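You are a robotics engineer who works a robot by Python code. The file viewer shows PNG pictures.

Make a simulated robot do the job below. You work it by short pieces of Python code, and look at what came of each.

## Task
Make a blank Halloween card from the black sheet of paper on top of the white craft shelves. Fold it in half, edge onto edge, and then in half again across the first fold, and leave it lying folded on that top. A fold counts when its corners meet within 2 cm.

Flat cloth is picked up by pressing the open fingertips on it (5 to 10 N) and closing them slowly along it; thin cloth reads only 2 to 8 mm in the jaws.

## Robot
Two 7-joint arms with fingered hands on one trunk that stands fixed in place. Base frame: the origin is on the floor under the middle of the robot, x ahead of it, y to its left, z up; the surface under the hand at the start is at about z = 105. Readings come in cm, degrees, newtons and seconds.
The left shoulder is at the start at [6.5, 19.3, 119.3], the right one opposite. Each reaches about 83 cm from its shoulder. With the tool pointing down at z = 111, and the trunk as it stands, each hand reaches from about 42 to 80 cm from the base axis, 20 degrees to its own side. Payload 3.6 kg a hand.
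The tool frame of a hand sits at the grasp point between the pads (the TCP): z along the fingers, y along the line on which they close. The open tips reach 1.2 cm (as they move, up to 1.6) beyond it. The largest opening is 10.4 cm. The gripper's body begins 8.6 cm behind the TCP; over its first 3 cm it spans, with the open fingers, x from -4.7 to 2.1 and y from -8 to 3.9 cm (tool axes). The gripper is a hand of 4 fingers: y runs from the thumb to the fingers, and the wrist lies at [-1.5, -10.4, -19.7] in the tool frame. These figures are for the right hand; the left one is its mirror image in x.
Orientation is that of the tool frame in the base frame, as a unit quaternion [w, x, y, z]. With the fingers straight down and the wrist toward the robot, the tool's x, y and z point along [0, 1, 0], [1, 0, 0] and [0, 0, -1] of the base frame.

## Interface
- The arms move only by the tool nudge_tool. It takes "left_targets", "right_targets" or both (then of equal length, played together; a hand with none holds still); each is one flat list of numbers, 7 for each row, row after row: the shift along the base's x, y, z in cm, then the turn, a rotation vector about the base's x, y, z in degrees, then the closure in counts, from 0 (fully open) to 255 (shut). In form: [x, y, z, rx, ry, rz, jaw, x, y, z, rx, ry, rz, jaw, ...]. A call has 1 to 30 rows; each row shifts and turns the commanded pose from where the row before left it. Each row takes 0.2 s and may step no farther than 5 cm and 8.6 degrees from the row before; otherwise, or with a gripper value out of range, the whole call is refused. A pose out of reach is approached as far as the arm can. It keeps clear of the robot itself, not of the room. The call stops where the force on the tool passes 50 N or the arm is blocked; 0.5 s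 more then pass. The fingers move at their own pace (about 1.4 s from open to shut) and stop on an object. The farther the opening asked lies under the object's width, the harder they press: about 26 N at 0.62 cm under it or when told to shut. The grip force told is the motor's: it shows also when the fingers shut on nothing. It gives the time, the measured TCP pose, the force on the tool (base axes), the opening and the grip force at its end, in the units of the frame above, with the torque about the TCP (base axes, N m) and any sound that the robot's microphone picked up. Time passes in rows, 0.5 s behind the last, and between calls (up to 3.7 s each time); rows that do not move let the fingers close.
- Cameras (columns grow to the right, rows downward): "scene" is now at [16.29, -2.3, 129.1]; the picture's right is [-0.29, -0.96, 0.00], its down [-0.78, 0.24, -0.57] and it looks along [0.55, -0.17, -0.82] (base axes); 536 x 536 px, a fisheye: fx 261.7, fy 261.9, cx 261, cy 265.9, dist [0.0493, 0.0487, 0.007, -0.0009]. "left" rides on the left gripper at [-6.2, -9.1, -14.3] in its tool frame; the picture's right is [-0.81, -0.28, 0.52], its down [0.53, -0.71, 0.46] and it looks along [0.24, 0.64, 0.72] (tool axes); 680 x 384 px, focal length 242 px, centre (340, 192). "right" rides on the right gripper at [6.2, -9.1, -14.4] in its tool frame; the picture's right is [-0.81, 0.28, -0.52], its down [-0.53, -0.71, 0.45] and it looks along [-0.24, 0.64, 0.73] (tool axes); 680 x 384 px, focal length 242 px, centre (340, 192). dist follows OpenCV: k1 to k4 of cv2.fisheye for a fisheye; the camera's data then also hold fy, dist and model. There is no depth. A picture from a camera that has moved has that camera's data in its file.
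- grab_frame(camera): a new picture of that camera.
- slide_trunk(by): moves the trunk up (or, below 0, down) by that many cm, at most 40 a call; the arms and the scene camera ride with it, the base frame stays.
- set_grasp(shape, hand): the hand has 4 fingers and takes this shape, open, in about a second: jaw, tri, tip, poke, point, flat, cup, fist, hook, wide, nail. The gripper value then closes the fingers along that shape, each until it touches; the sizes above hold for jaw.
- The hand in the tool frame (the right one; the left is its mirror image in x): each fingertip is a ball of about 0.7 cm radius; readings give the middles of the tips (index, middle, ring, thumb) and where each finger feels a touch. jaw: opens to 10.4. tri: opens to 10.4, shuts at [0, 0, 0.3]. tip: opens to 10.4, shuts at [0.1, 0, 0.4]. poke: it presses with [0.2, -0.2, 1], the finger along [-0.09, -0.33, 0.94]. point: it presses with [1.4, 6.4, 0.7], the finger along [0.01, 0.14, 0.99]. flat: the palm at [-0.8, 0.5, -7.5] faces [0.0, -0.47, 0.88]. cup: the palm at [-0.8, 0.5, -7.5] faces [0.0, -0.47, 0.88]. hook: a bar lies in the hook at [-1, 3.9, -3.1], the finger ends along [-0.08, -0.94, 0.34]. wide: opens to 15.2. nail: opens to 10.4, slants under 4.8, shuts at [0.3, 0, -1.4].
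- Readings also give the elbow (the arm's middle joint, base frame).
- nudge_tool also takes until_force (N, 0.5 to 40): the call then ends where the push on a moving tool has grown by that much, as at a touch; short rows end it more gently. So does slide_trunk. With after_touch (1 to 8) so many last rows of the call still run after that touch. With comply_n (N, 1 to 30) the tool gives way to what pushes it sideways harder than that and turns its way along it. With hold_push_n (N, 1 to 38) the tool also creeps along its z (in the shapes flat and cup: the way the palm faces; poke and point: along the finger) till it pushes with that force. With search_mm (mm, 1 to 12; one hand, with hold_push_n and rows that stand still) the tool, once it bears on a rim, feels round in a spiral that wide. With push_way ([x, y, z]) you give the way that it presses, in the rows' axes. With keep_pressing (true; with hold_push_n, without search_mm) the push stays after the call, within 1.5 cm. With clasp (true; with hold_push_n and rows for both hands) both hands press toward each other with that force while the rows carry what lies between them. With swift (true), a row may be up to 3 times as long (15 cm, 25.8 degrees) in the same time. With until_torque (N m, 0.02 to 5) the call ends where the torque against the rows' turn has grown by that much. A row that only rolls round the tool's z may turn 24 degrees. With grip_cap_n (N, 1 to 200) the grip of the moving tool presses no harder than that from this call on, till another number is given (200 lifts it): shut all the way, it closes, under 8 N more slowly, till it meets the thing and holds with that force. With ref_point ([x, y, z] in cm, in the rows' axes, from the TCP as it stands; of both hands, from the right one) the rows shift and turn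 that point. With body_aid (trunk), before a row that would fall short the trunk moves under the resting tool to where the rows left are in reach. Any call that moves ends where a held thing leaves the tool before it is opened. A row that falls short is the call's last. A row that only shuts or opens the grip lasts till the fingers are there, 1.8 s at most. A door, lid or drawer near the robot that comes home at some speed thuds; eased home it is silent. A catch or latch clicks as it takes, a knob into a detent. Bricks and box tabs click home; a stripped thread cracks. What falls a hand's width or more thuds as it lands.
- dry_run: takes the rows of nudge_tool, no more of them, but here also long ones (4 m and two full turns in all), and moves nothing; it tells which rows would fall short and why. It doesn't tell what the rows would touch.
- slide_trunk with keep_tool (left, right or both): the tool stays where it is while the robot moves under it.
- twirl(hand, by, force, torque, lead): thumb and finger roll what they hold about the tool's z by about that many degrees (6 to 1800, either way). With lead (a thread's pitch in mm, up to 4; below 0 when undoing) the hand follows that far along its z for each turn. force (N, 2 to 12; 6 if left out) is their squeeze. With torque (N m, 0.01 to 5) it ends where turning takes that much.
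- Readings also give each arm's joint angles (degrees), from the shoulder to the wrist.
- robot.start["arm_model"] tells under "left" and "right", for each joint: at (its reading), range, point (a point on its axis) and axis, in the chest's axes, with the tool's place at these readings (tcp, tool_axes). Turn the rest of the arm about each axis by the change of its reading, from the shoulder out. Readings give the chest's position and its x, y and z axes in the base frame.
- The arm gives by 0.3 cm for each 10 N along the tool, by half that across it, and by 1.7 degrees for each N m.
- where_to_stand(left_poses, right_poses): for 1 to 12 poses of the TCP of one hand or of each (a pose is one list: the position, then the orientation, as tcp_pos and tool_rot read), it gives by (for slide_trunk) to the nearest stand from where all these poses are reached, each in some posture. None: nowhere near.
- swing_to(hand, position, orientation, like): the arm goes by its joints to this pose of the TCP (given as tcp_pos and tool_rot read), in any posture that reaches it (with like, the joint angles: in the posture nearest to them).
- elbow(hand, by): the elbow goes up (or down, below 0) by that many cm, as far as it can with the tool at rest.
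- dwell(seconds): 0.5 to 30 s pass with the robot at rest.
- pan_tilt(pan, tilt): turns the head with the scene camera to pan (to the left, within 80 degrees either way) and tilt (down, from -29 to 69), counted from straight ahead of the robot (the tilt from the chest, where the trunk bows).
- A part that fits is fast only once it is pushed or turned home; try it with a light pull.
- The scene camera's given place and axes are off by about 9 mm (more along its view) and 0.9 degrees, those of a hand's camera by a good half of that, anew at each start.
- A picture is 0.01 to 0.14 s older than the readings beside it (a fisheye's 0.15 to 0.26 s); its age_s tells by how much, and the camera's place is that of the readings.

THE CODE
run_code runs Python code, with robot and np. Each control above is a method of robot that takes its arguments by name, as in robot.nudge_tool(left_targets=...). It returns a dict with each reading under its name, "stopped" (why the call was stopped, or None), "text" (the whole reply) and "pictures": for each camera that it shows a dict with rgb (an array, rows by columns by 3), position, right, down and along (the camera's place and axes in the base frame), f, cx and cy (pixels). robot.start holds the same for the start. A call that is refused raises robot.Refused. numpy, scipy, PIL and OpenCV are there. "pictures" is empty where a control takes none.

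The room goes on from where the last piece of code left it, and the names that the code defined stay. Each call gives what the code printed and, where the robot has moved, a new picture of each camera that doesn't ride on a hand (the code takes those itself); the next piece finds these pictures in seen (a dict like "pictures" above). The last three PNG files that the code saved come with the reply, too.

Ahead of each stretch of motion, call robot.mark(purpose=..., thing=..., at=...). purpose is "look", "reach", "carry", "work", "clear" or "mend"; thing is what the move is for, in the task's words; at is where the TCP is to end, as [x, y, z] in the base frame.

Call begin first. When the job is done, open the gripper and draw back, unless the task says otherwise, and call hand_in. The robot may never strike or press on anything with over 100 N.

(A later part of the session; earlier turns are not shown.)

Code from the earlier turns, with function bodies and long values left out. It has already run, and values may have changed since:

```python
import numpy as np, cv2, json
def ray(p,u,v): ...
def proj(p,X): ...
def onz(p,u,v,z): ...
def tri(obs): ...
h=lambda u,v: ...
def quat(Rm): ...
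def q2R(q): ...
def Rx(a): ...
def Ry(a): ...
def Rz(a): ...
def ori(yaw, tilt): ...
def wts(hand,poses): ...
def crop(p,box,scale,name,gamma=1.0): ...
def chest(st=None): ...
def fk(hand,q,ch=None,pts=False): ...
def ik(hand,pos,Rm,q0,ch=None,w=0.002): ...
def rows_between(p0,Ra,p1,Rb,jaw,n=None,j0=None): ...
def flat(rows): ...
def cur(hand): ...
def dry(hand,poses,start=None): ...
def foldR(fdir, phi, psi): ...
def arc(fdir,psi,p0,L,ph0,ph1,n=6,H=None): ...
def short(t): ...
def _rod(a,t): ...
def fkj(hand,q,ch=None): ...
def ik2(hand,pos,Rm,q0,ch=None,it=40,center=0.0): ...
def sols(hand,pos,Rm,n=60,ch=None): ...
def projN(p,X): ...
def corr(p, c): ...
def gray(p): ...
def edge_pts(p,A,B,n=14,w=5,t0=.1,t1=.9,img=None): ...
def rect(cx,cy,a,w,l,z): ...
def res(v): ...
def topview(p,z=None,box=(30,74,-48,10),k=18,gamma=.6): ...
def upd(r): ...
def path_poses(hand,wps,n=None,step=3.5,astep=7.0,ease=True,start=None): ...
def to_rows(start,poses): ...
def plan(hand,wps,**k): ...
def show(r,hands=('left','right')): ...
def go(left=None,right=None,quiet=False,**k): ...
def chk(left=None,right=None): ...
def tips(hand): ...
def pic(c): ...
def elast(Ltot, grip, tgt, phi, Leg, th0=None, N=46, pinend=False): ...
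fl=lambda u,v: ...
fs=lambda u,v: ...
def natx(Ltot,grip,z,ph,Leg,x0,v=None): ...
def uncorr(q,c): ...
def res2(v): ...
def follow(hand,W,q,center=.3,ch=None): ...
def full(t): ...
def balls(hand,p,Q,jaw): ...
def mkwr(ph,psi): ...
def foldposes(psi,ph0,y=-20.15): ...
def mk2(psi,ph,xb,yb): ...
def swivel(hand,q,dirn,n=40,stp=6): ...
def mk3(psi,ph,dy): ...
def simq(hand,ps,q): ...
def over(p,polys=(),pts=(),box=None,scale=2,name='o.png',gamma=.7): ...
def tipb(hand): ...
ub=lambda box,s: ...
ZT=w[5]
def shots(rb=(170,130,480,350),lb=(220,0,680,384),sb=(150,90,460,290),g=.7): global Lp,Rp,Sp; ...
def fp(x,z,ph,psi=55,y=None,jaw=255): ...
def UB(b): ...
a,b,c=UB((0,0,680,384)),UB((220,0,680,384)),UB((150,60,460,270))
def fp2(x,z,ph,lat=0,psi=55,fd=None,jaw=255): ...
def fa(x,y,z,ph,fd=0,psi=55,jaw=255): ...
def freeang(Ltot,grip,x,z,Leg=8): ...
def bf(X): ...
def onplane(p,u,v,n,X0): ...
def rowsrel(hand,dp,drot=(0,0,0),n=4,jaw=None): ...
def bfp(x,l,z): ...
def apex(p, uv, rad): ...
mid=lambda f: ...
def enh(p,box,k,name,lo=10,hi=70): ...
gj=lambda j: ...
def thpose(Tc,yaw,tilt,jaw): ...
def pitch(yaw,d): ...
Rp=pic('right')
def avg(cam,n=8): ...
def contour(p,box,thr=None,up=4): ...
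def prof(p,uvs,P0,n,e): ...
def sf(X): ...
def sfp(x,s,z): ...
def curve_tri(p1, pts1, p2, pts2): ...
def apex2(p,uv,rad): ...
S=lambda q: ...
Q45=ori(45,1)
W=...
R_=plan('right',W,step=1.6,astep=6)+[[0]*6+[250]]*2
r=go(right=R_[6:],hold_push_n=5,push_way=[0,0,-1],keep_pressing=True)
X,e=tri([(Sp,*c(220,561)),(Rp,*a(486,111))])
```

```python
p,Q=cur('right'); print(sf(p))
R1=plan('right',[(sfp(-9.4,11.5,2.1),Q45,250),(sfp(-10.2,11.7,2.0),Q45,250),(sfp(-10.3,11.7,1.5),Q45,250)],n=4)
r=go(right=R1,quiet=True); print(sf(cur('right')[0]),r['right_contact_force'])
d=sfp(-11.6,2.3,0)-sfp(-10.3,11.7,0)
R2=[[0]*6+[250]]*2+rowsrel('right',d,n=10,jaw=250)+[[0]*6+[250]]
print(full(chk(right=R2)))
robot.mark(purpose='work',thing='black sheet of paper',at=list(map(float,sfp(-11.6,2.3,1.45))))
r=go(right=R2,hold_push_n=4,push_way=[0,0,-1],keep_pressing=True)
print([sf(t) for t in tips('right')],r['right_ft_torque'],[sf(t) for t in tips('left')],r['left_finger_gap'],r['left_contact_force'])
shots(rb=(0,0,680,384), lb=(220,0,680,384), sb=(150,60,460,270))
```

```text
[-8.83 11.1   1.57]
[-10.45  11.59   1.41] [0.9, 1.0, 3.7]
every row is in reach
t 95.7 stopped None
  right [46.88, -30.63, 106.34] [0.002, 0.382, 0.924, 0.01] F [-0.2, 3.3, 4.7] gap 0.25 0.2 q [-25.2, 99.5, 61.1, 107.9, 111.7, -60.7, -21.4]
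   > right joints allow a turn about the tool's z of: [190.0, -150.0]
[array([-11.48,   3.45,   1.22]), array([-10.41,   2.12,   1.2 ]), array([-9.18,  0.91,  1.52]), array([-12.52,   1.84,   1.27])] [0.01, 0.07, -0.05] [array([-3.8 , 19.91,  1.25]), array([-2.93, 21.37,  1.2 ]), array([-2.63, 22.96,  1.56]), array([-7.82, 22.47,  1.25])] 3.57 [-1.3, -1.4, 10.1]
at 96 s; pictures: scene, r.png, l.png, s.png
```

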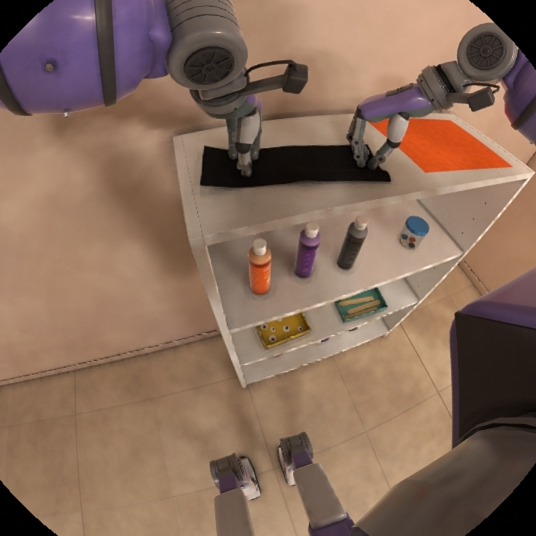

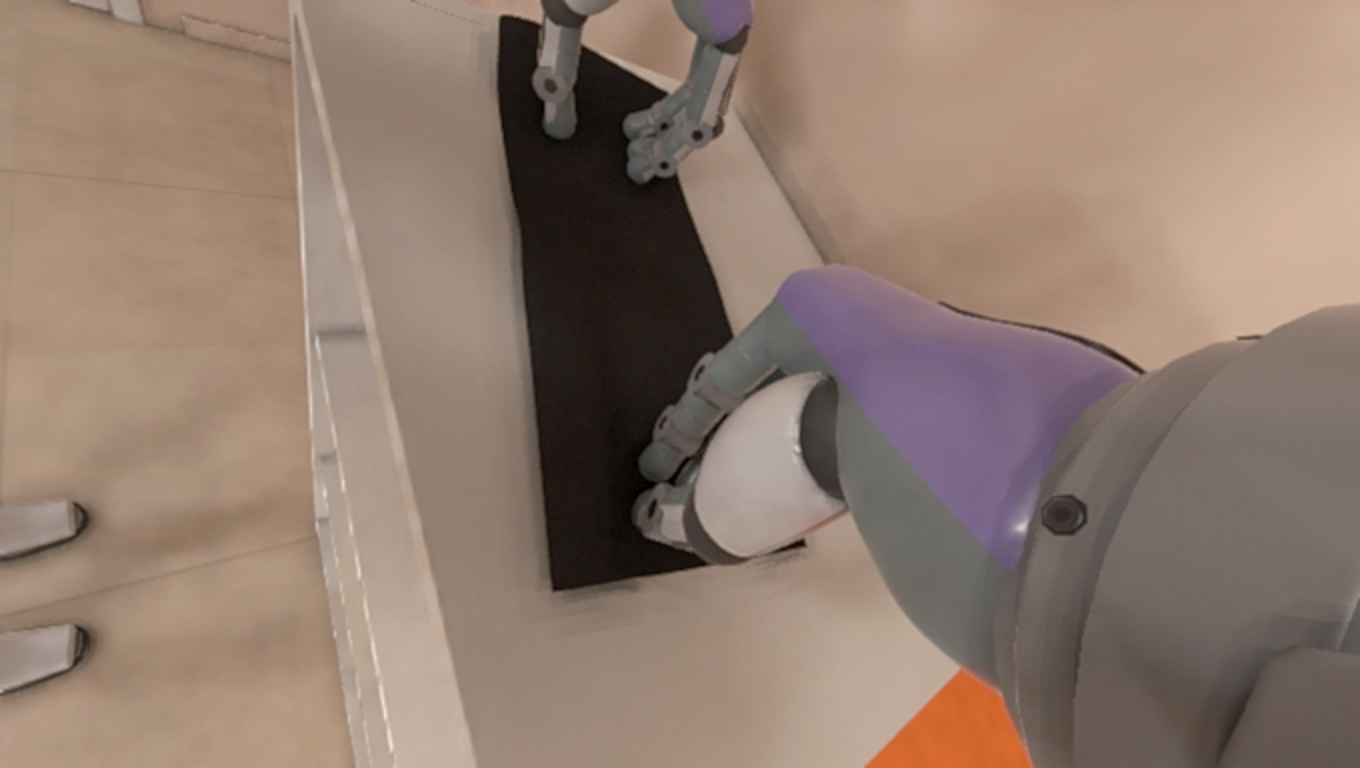

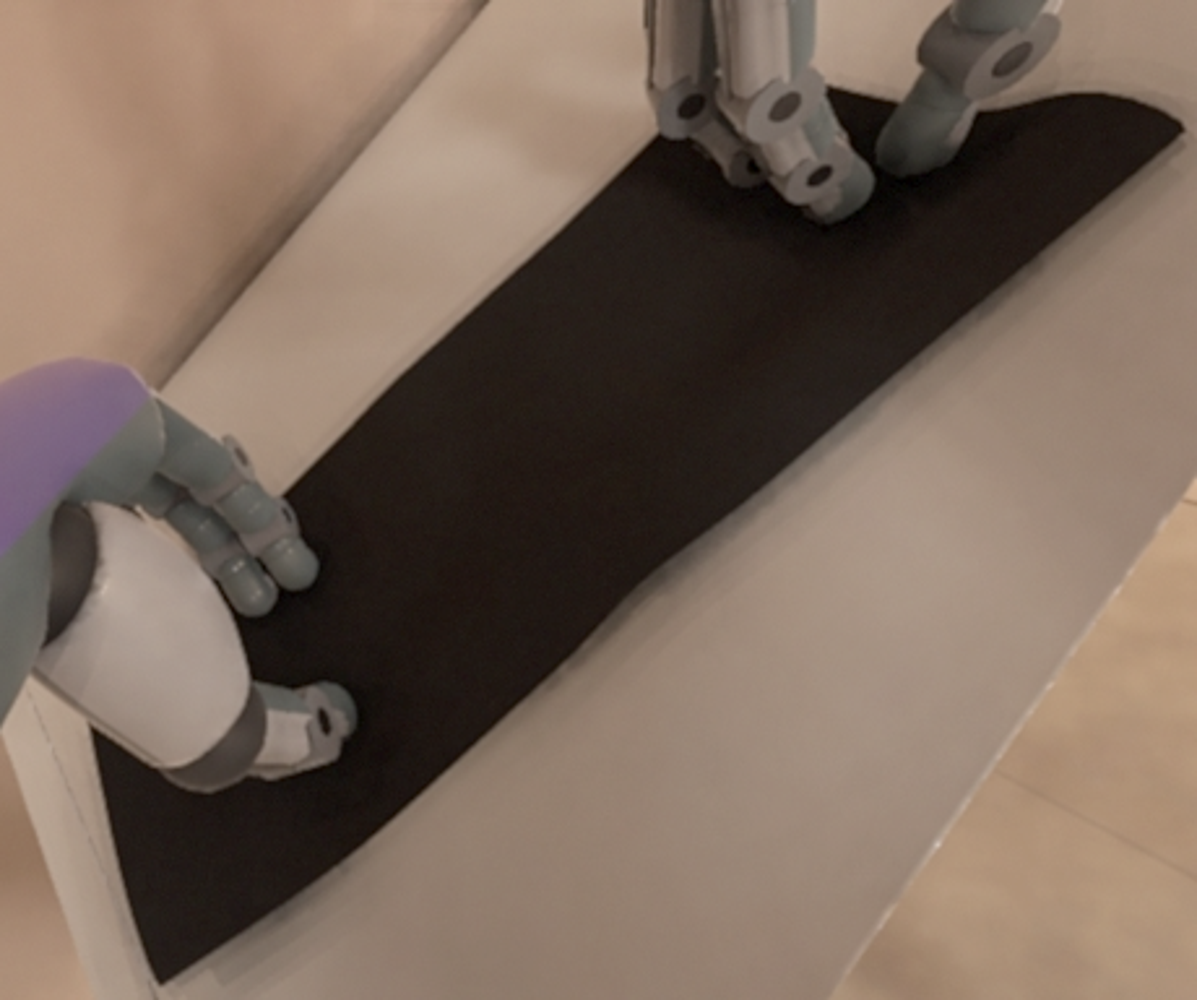

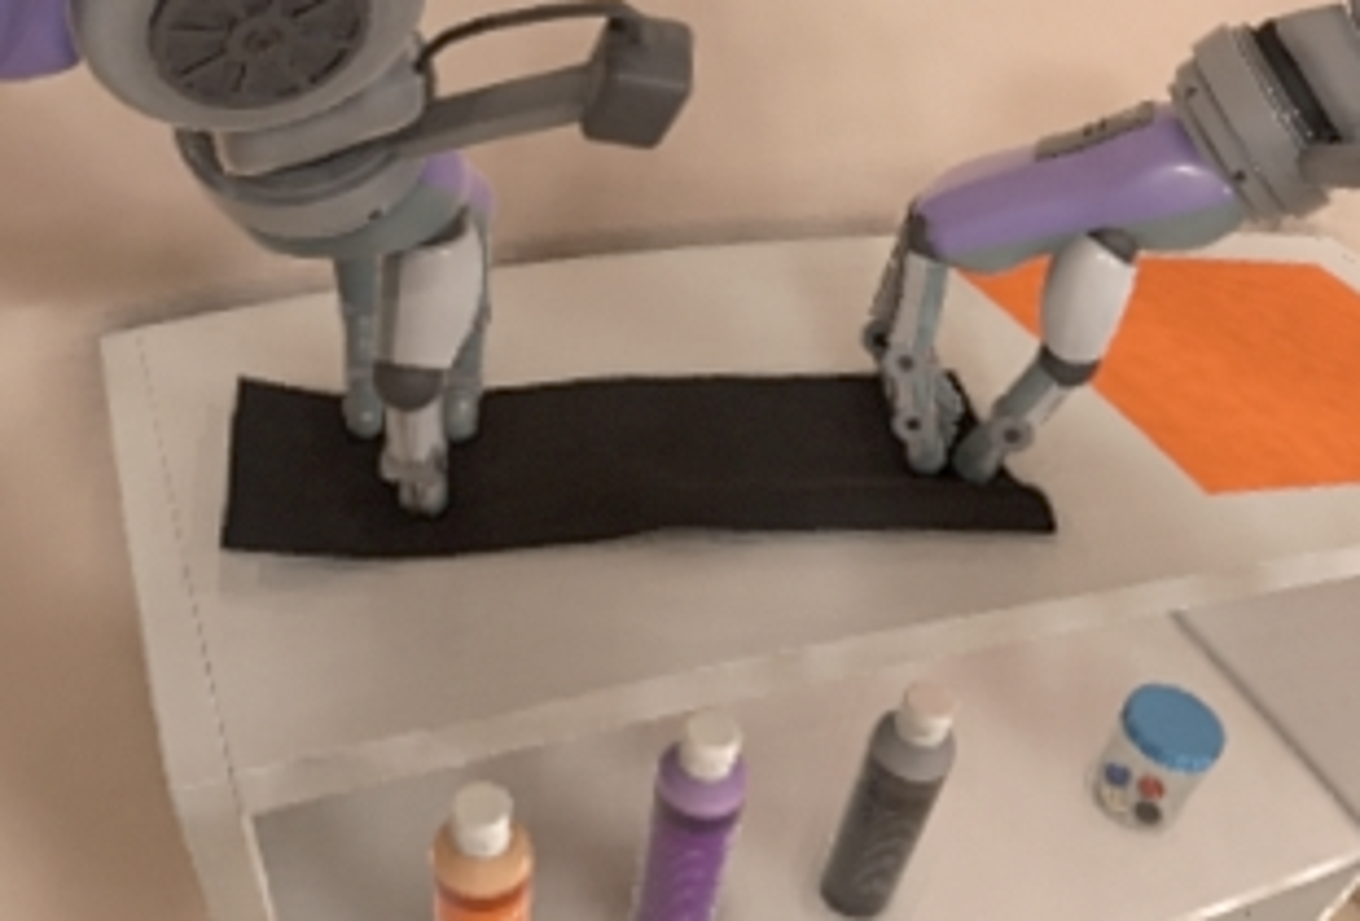

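```python
def P3(*obs):
    X,e=tri(list(obs)); return X,e
C={}
C['NR']=P3((Sp,*c(1056,532)),(Lp,*b(1186,129)),(Rp,*a(553,590)))
C['FR']=P3((Sp,*c(953,371)),(Rp,*a(806,545)))
C['NL']=P3((Sp,*c(221,547)),(Lp,*b(163,985)),(Rp,*a(500,15)))
for k_,v in C.items(): print(k_,v)
print('fold',[onz(Rp,*a(*uv),ZT+.25)[:2] for uv in ((499,90),(508,170),(521,230),(526,310),(538,440),(553,590))])
print('fold',[onz(Lp,*b(*uv),ZT+.25)[:2] for uv in ((350,855),(500,720),(640,582),(850,415),(1050,246),(1186,129))])
print('edge',[onz(Lp,*b(*uv),ZT+.25)[:2] for uv in ((285,494),(400,375),(530,255),(655,140))],[onz(Rp,*a(*uv),ZT+.25)[:2] for uv in ((679,178),(705,252),(733,335),(806,545))])
print(tips('left'),tips('right'))
crop(Rp,(260,220,440,320),7,'r.png',.6); crop(Lp,(480,0,680,110),6,'l.png',.6)
```

```text
NR (array([ 42.  , -32.54, 105.1 ]), [0.01, 0.07, 0.06])
FR (array([ 52.74, -34.88, 105.68]), [0.03, 0.03])
NL (array([ 48.03,  -3.05, 106.16]), [0.06, 0.14, 0.13])
fold [array([47.04, -8.04]), array([ 45.86, -14.  ]), array([ 45.41, -17.72]), array([ 44.35, -22.02]), array([ 43.13, -27.6 ]), array([ 42.09, -32.55])]
fold [array([46.75, -8.15]), array([ 45.86, -13.09]), array([ 45.23, -17.79]), array([ 43.8 , -23.64]), array([ 42.66, -29.04]), array([ 41.95, -32.59])]
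edge [array([ 56.84, -14.38]), array([ 56.12, -20.36]), array([ 54.85, -26.42]), array([ 53.68, -31.98])] [array([ 57.46, -12.13]), array([ 56.44, -18.18]), array([ 55.39, -23.91]), array([ 53.51, -34.95])]
[[ 53.6  -12.67 106.02]
 [ 54.37 -11.15 105.97]
 [ 54.56  -9.54 106.33]
 [ 49.41 -10.38 106.02]] [[ 47.05 -29.61 105.99]
 [ 48.21 -30.87 105.97]
 [ 49.52 -31.99 106.29]
 [ 46.12 -31.29 106.04]]
at 96 s; pictures: r.png, l.png
```

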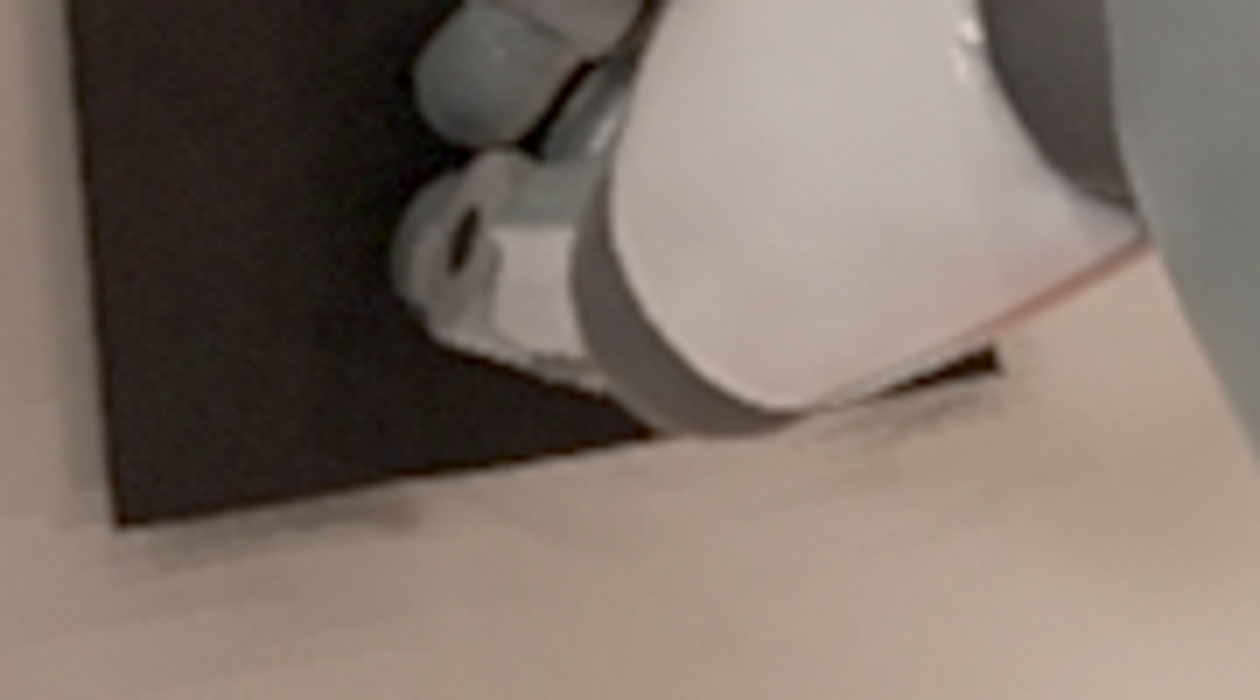

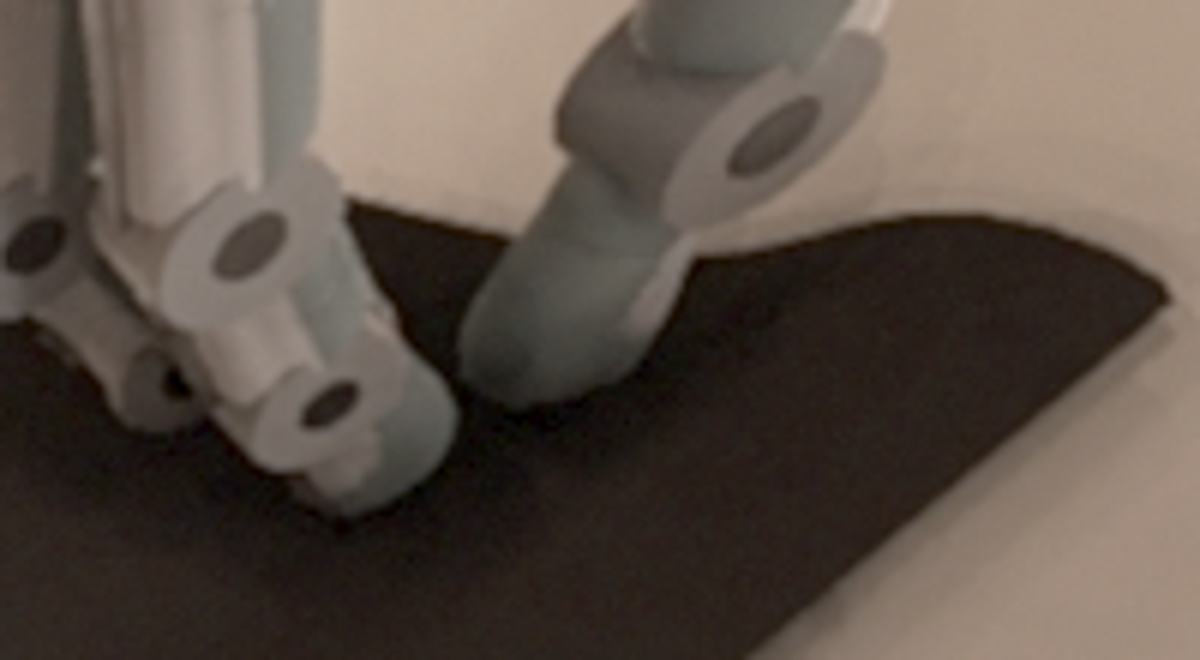

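```python
def setcf(O,ang):
    global CO,CA,cU,cS
    CO=np.array([O[0],O[1],ZT]); CA=ang; cU=Rz(ang)@[1.,0,0]; cS=Rz(ang)@[0,1.,0]
def cf(X): d=np.array(X)-CO; return np.array([d@cU,d@cS,d[2]])
def cfp(u,s,z): return CO+cU*u+cS*s+[0,0,z]
setcf((42.05,-32.57),-11.6)
p,Q=cur('left'); print(cf(p))
QL=ori(-48,1)
W=[(p+[0,0,2.6],Q,175),(cfp(2.6,23.0,5.2),ori(-38,1),235),(cfp(1.4,23.2,4.4),QL,250)]
L=plan('left',W,step=1.8,astep=6); print(len(L),full(chk(left=L)))
robot.mark(purpose='work',thing='black sheet of paper',at=list(map(float,cfp(1.4,23.2,1.5))))
r=go(left=L)
print([cf(t) for t in tips('left')])
shots(rb=(0,0,680,384), lb=(220,0,680,384), sb=(150,60,460,270))
```

```text
[ 5.12 22.87  1.54]
8 every row is in reach
t 97.8 stopped None
  left [48.25, -10.15, 108.58] [0.008, 0.934, 0.357, 0.006] F [-0.6, -0.1, 0.0] gap 0.53 2.7 q [140.6, 19.1, -99.8, 103.0, -93.2, 53.2, -138.0]
   > left joints allow a turn about the tool's z of: [20.0, -130.0]
[array([ 1.6 , 22.37,  3.47]), array([ 2.78, 23.69,  3.6 ]), array([ 3.57, 25.14,  3.83]), array([ 1.38, 23.36,  3.79])]
at 98 s; pictures: scene, r.png, l.png, s.png
```

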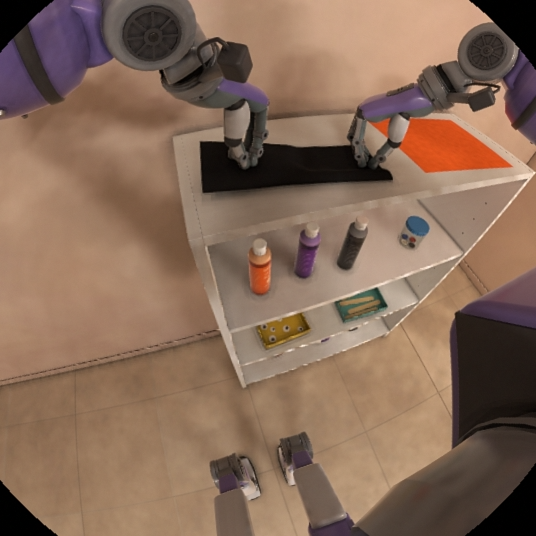

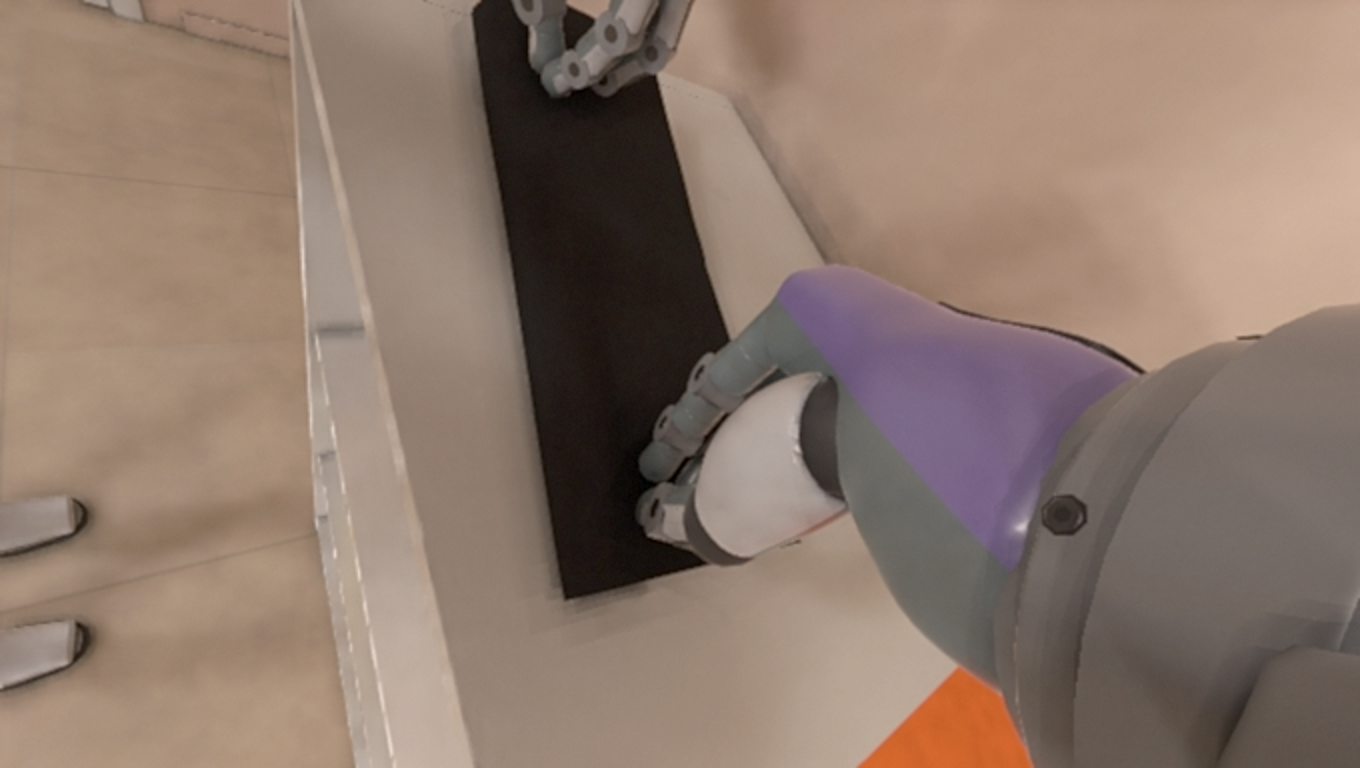

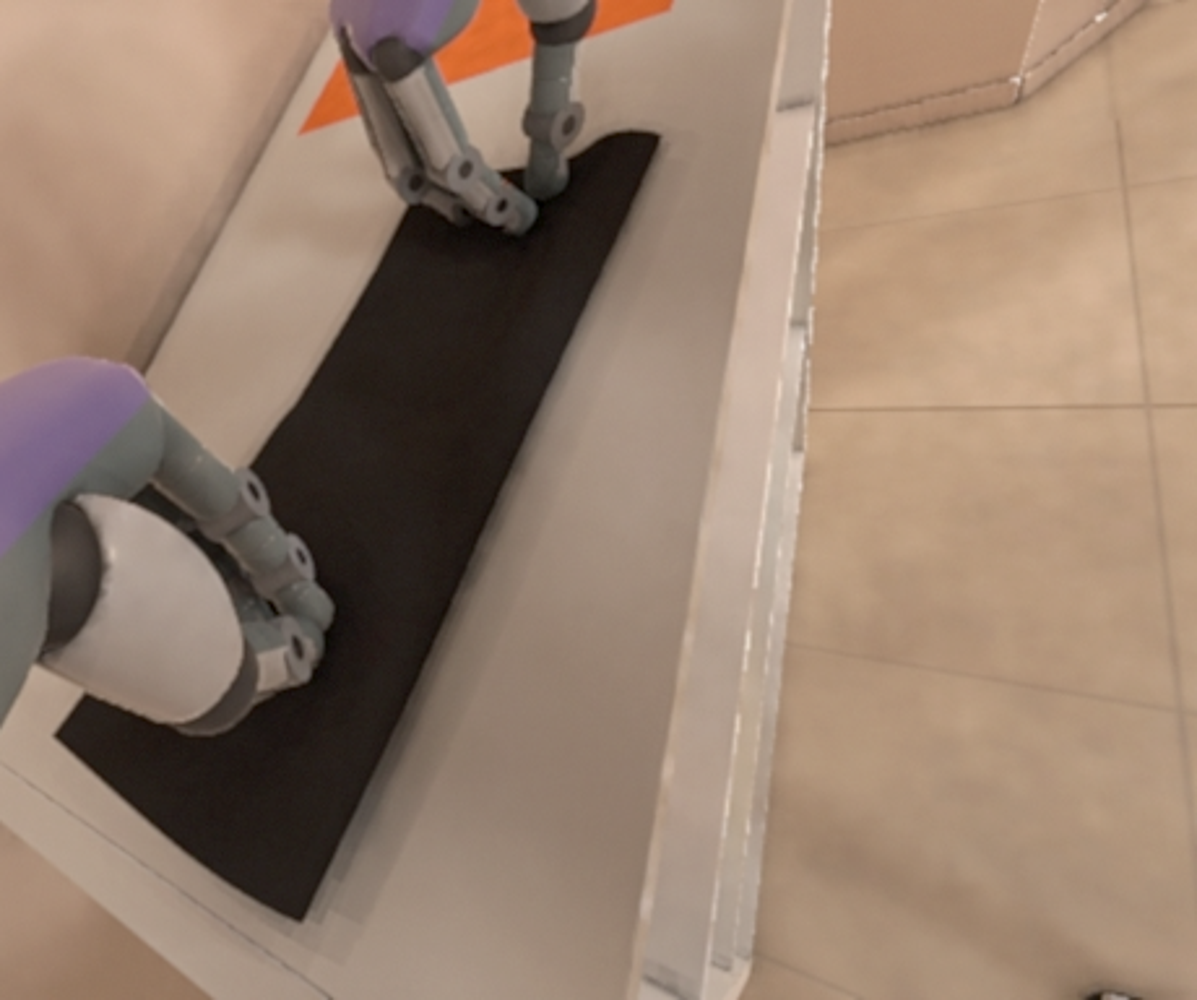

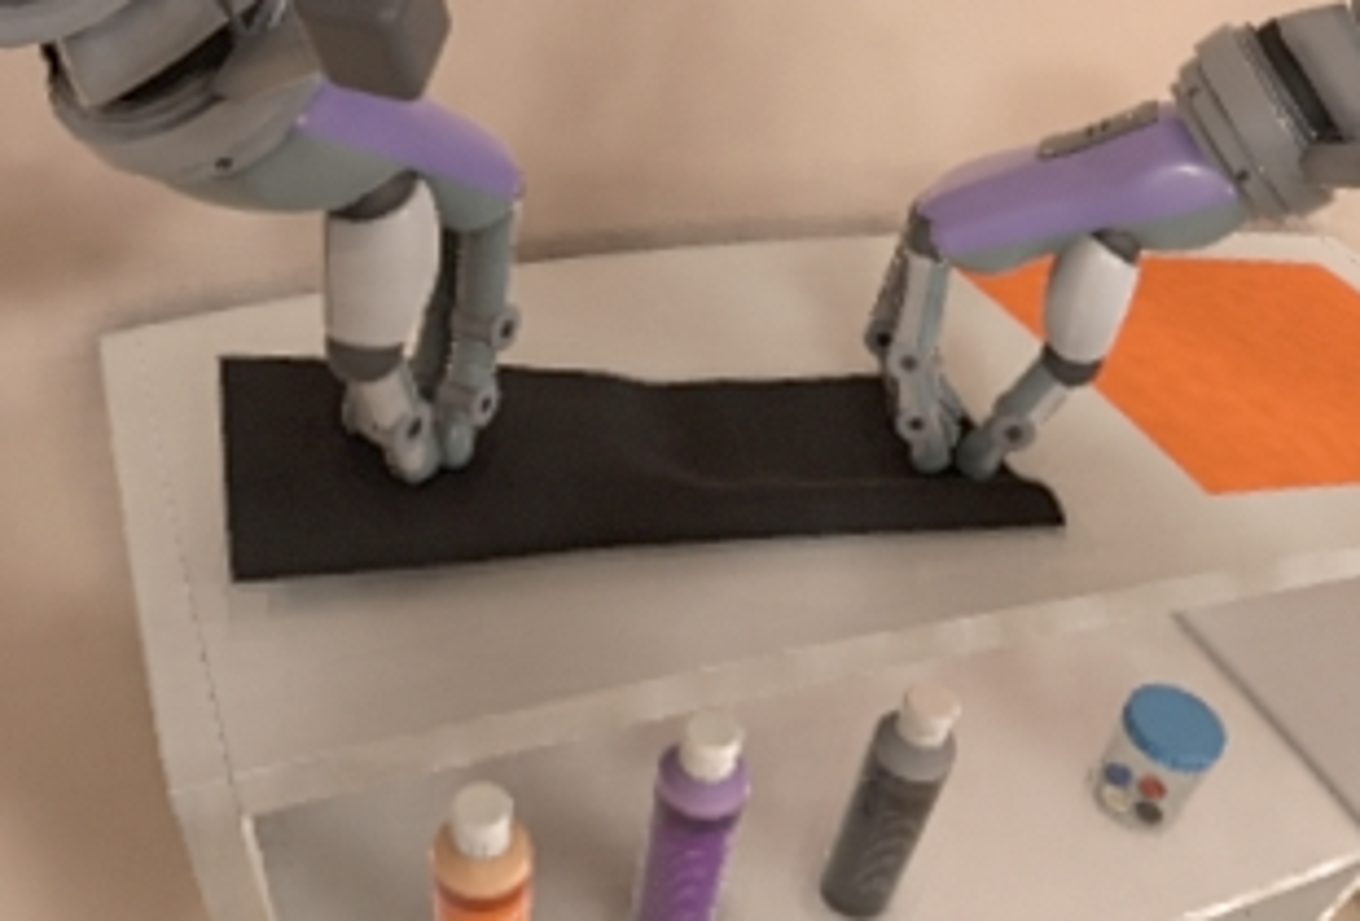

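```python
C={}
C['NR']=P3((Sp,*c(1065,525)),(Lp,*b(661,136)),(Rp,*a(566,599)))
C['NL']=P3((Sp,*c(234,581)),(Lp,*b(303,922)),(Rp,*a(472,12)))
C['FLtop']=P3((Sp,*c(219,356)),(Lp,*b(55,737)))
for k_,v in C.items(): print(k_,v)
print('fold',[onz(Lp,*b(*uv),ZT+.25)[:2] for uv in ((303,922),(360,800),(410,695),(470,560),(540,402),(661,136))])
print('edge',[onz(Rp,*a(*uv),ZT+.25)[:2] for uv in ((657,75),(680,170),(706,265),(729,338),(802,542))])
for X,e in curve_tri(Sp,[c(505,367),c(600,373),c(660,383),c(760,380),c(870,375)],Rp,[a(*uv) for uv in ((657,75),(680,170),(706,265),(729,338),(802,542))]): print('edge',X-[0,0,ZT],e)
print(r['left_fingertips'],r.get('left_touch'))
```

```text
NR (array([ 42.4 , -33.11, 105.19]), [0.14, 0.13, 0.07])
NL (array([ 46.62,  -3.23, 105.87]), [0.15, 0.07, 0.11])
FLtop (array([ 55.96,  -4.65, 108.96]), [0.02, 0.02])
fold [array([47.11, -2.94]), array([46.54, -6.49]), array([45.98, -9.82]), array([ 45.33, -14.49]), array([ 44.47, -20.7 ]), array([ 42.59, -33.43])]
edge [array([60.97, -0.92]), array([ 58.09, -11.25]), array([ 56.14, -19.12]), array([ 55.13, -24.08]), array([ 53.5 , -34.86])]
edge [ 55.38 -15.38   1.91] 0.01
edge [ 55.21 -19.31   1.13] 0.01
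edge [ 55.89 -22.37  -0.13] 0.01
edge [ 55.16 -26.73  -0.13] 0.0
edge [ 54.15 -31.63   0.14] 0.02
[[-0.66, 0.52, 0.35], [1.11, 0.69, 0.23], [2.75, 0.46, 0.0], [0.01, -0.24, 0.01]] None
at 98 s; pictures: none, as the robot has not moved
```

```python
setcf((42.45,-33.15),-7.9)
L=plan('left',[(cfp(1.25,23.4,3.3),QL,250),(cfp(1.2,23.4,1.4),QL,250)],n=5)+[[0]*6+[250]]*3
r=go(left=L,hold_push_n=12,push_way=[0,0,-1],keep_pressing=True)
print([cf(t) for t in tips('left')],r['left_ft_torque'])
p,Q=cur('right'); print(cf(p))
W=[(p+[0,0,2.8],Q,250),(cfp(2.5,7,4.6),Q45,250),(cfp(1.3,13.0,4.0),Q45,250)]
R_=plan('right',W,step=2.4); print(len(R_),full(chk(right=R_)))
robot.mark(purpose='work',thing='black sheet of paper',at=list(map(float,cfp(1.3,13,1.5))))
r=go(right=R_)
shots(rb=(0,0,680,384), lb=(220,0,680,384), sb=(150,60,460,270))
```

```text
t 100.6 stopped None
  left [46.74, -10.18, 106.24] [0.01, 0.934, 0.358, 0.004] F [0.7, 0.5, 11.0] gap 0.21 0.1 q [138.8, 19.6, -101.1, 107.3, -98.6, 51.8, -132.4]
   > left_mean force: [0.19, 1.22, 17.3]
   > right_mean force: [-1.14, -0.33, 4.45]
   > left joints allow a turn about the tool's z of: [20.0, -130.0]
[array([ 1.21, 22.47,  1.05]), array([ 2.41, 23.65,  1.04]), array([ 3.55, 24.87,  1.49]), array([ 0.53, 23.95,  1.13])] [0.01, 0.09, -0.01]
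[4.13 2.95 1.49]
8 every row is in reach
t 102.7 stopped None
  right [45.54, -20.27, 108.76] [0.002, 0.382, 0.924, 0.008] F [1.1, 0.6, 0.1] gap 0.12 0.2 q [-20.9, 109.6, 60.2, 119.6, 106.2, -54.8, 1.1]
   > right joints allow a turn about the tool's z of: [150.0, -140.0]
at 103 s; pictures: scene, r.png, l.png, s.png
```

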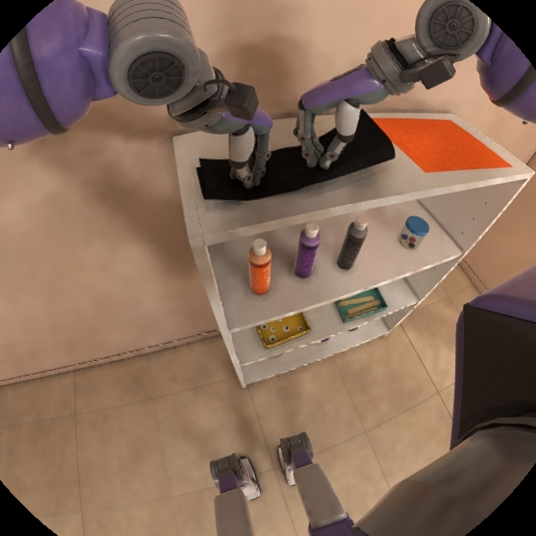

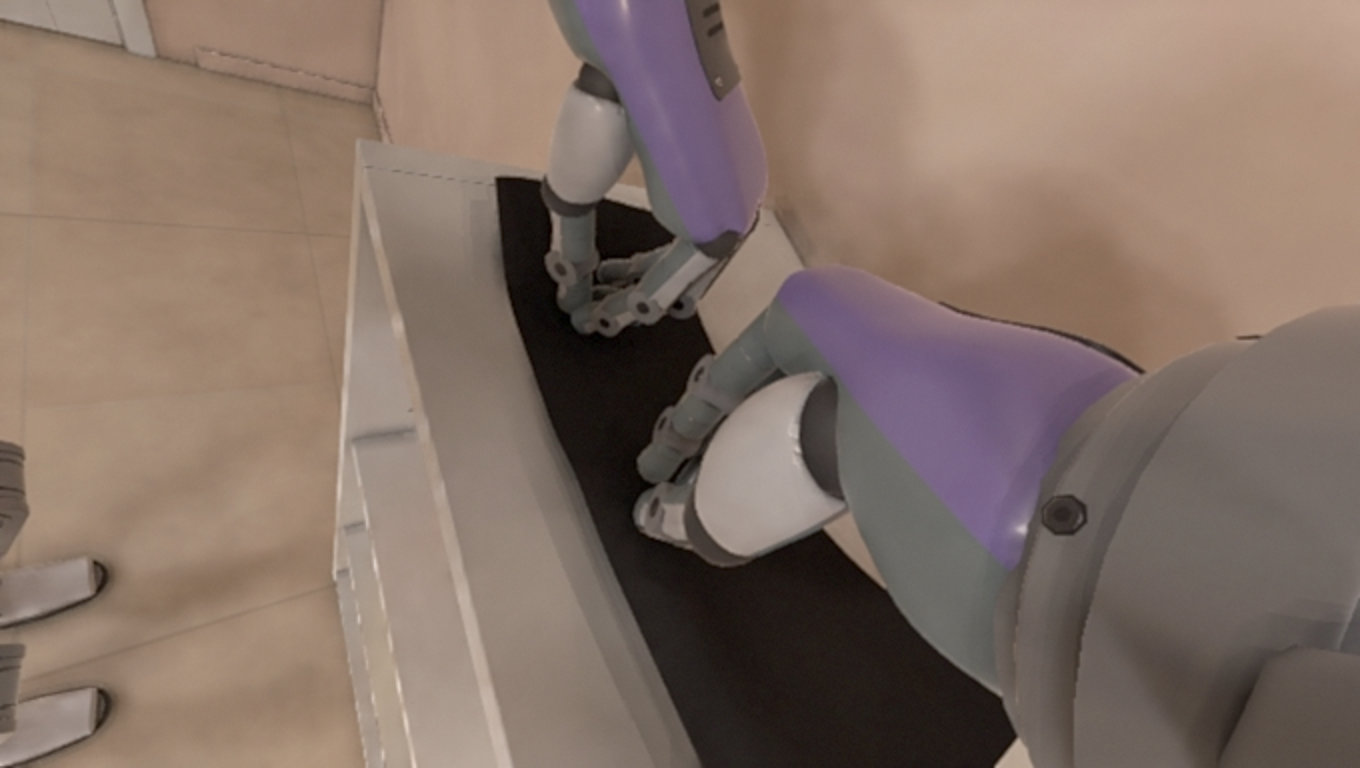

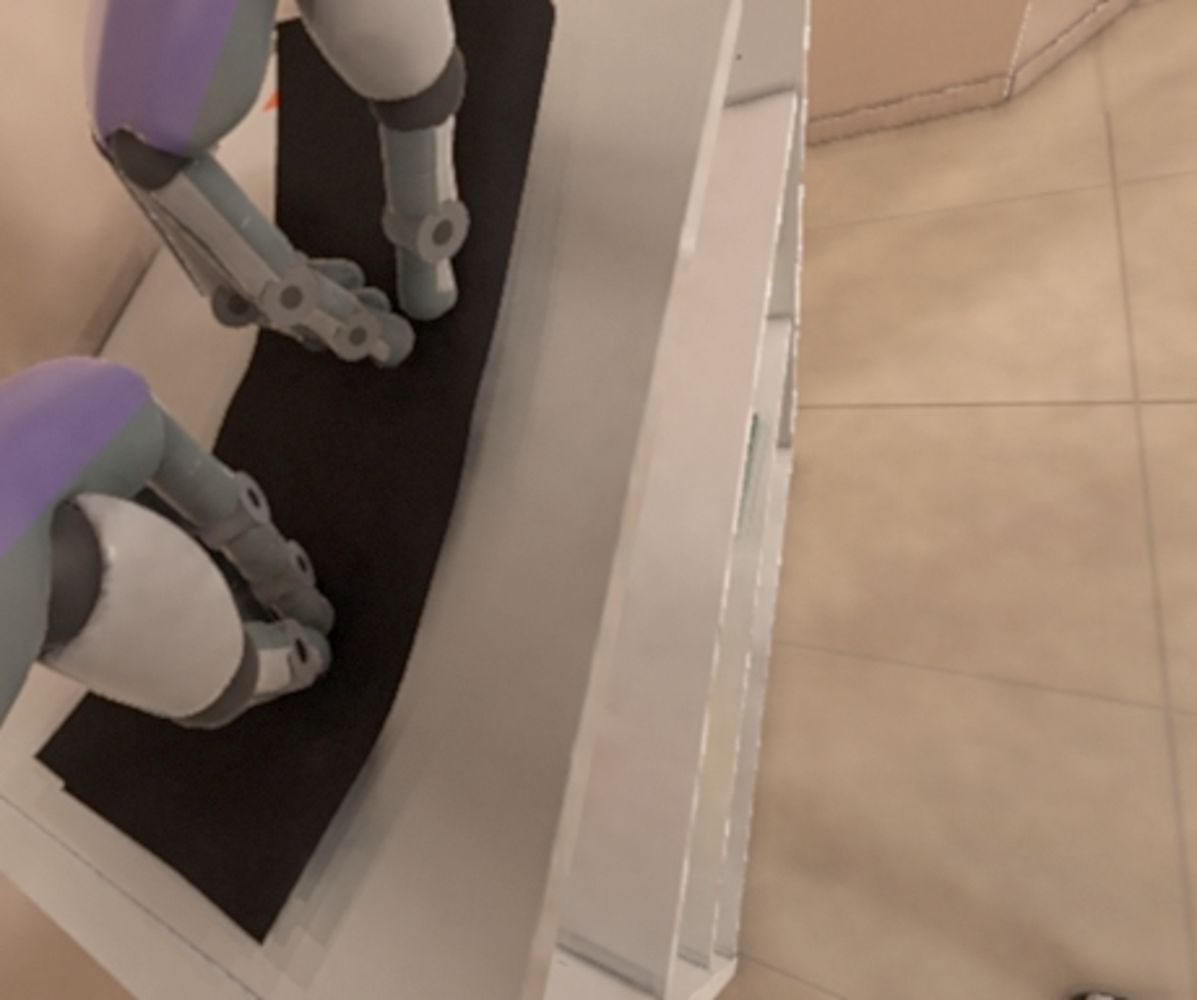

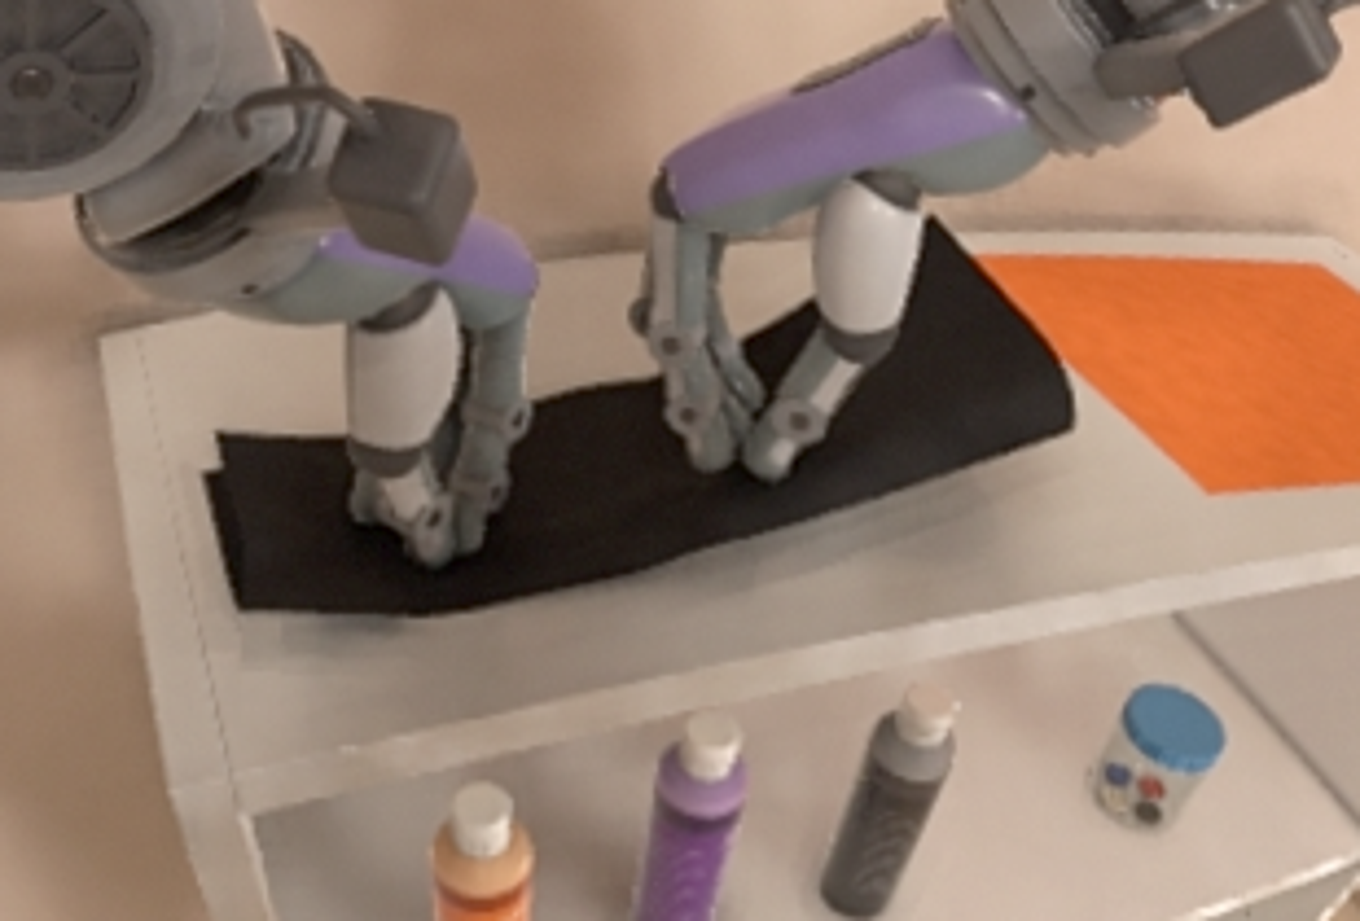

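```python
C={}
C['NR']=P3((Sp,*c(1075,426)),(Lp,*b(555,10)))
C['NL']=P3((Sp,*c(238,609)),(Lp,*b(263,945)),(Rp,*a(495,177)))
C['FLtop']=P3((Sp,*c(217,432)),(Lp,*b(34,757)))
C['FLlow']=P3((Sp,*c(203,474)),(Lp,*b(63,790)))
C['FRtop']=P3((Sp,*c(931,215)),(Lp,*b(277,24)))
for k_,v in C.items(): print(k_,cf(v[0]),v[1])
for X,e in curve_tri(Sp,[c(330,610),c(430,614),c(530,595),c(650,567),c(760,535),c(900,488)],Rp,[a(*uv) for uv in ((495,177),(499,240),(508,295),(528,360),(553,425),(580,490),(620,580),(702,767))]): print('fold',cf(X),e)
print([cf(onz(Rp,*a(*uv),ZT+.25)) for uv in ((499,240),(508,295),(528,360),(553,425))])
print([cf(onz(Lp,*b(*uv),ZT+.25)) for uv in ((345,800),(385,725),(415,630),(445,530),(467,455))])
print([cf(t) for t in tips('left')],[cf(t) for t in tips('right')])
```

```text
NR [1.05 0.21 4.02] [0.05, 0.05]
NL [-2.4  29.9   1.68] [0.08, 0.13, 0.06]
FLtop [ 8.43 30.6   1.64] [0.02, 0.02]
FLlow [ 8.21 31.39  0.02] [0.01, 0.01]
FRtop [10.28  2.71  8.  ] [0.02, 0.02]
fold [-2.45 27.22  1.23] 0.02
fold [-2.15 24.11  0.27] 0.02
fold [-1.91 20.88  0.41] 0.02
fold [-1.23 16.73  0.52] 0.02
fold [-0.59 12.72  0.99] 0.02
fold [0.16 7.34 2.06] 0.02
[array([-2.15, 27.27,  0.25]), array([-2.16, 23.91,  0.25]), array([-1.76, 20.4 ,  0.25]), array([-1.18, 17.21,  0.25])]
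[array([-2.05, 26.42,  0.25]), array([-2.22, 24.29,  0.25]), array([-1.86, 21.64,  0.25]), array([-1.39, 18.54,  0.25]), array([-0.98, 15.97,  0.25])]
[array([ 0.97, 22.45,  1.12]), array([ 2.09, 23.8 ,  1.23]), array([ 2.88, 25.37,  1.3 ]), array([ 0.6 , 23.57,  1.19])] [array([ 1.27, 14.19,  3.61]), array([ 2.64, 13.13,  3.62]), array([ 4.09, 12.2 ,  3.94]), array([ 0.78, 12.47,  3.72])]
at 103 s; pictures: none, as the robot has not moved
```

```python
r=go(left=[[0]*6+[250]]*2,hold_push_n=20,push_way=[0,0,-1],keep_pressing=True,quiet=True); print(r['left_contact_force'])
W=[(cfp(.2,13.2,4.6),Q45,250),(cfp(-.7,13.3,4.0),Q45,250),(cfp(-.7,13.3,1.5),Q45,250)]
R_=plan('right',W,step=1.0,n=7)+[[0]*6+[250]]*2
r=go(right=R_[:3],quiet=True)
r=go(right=R_[3:],hold_push_n=7,push_way=[0,0,-1],keep_pressing=True)
print([cf(t) for t in tips('left')],[cf(t) for t in tips('right')],r['right_ft_torque'])
shots(rb=(0,0,680,384), lb=(220,0,680,384), sb=(150,60,460,270))
```

```text
[-0.6, 0.3, 20.9]
t 106.1 stopped None
  right [43.52, -19.85, 106.15] [0.007, 0.381, 0.925, 0.01] F [0.5, 0.9, 8.0] gap 0.29 0.0 q [-20.7, 106.1, 57.2, 125.9, 100.5, -52.3, 4.7]
   > left_mean force: [0.69, 0.34, 20.27]
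   > right_mean force: [-0.17, -0.87, 13.11]
   > right joints allow a turn about the tool's z of: [150.0, -180.0]
[array([ 0.97, 22.44,  1.14]), array([ 2.12, 23.74,  1.04]), array([ 2.79, 25.48,  1.35]), array([ 0.6 , 23.56,  1.21])] [array([-0.78, 14.35,  1.09]), array([ 0.64, 13.36,  0.95]), array([ 2.04, 12.34,  1.36]), array([-1.28, 12.61,  1.11])] [-0.03, 0.07, 0.01]
at 106 s; pictures: scene, r.png, l.png, s.png
```

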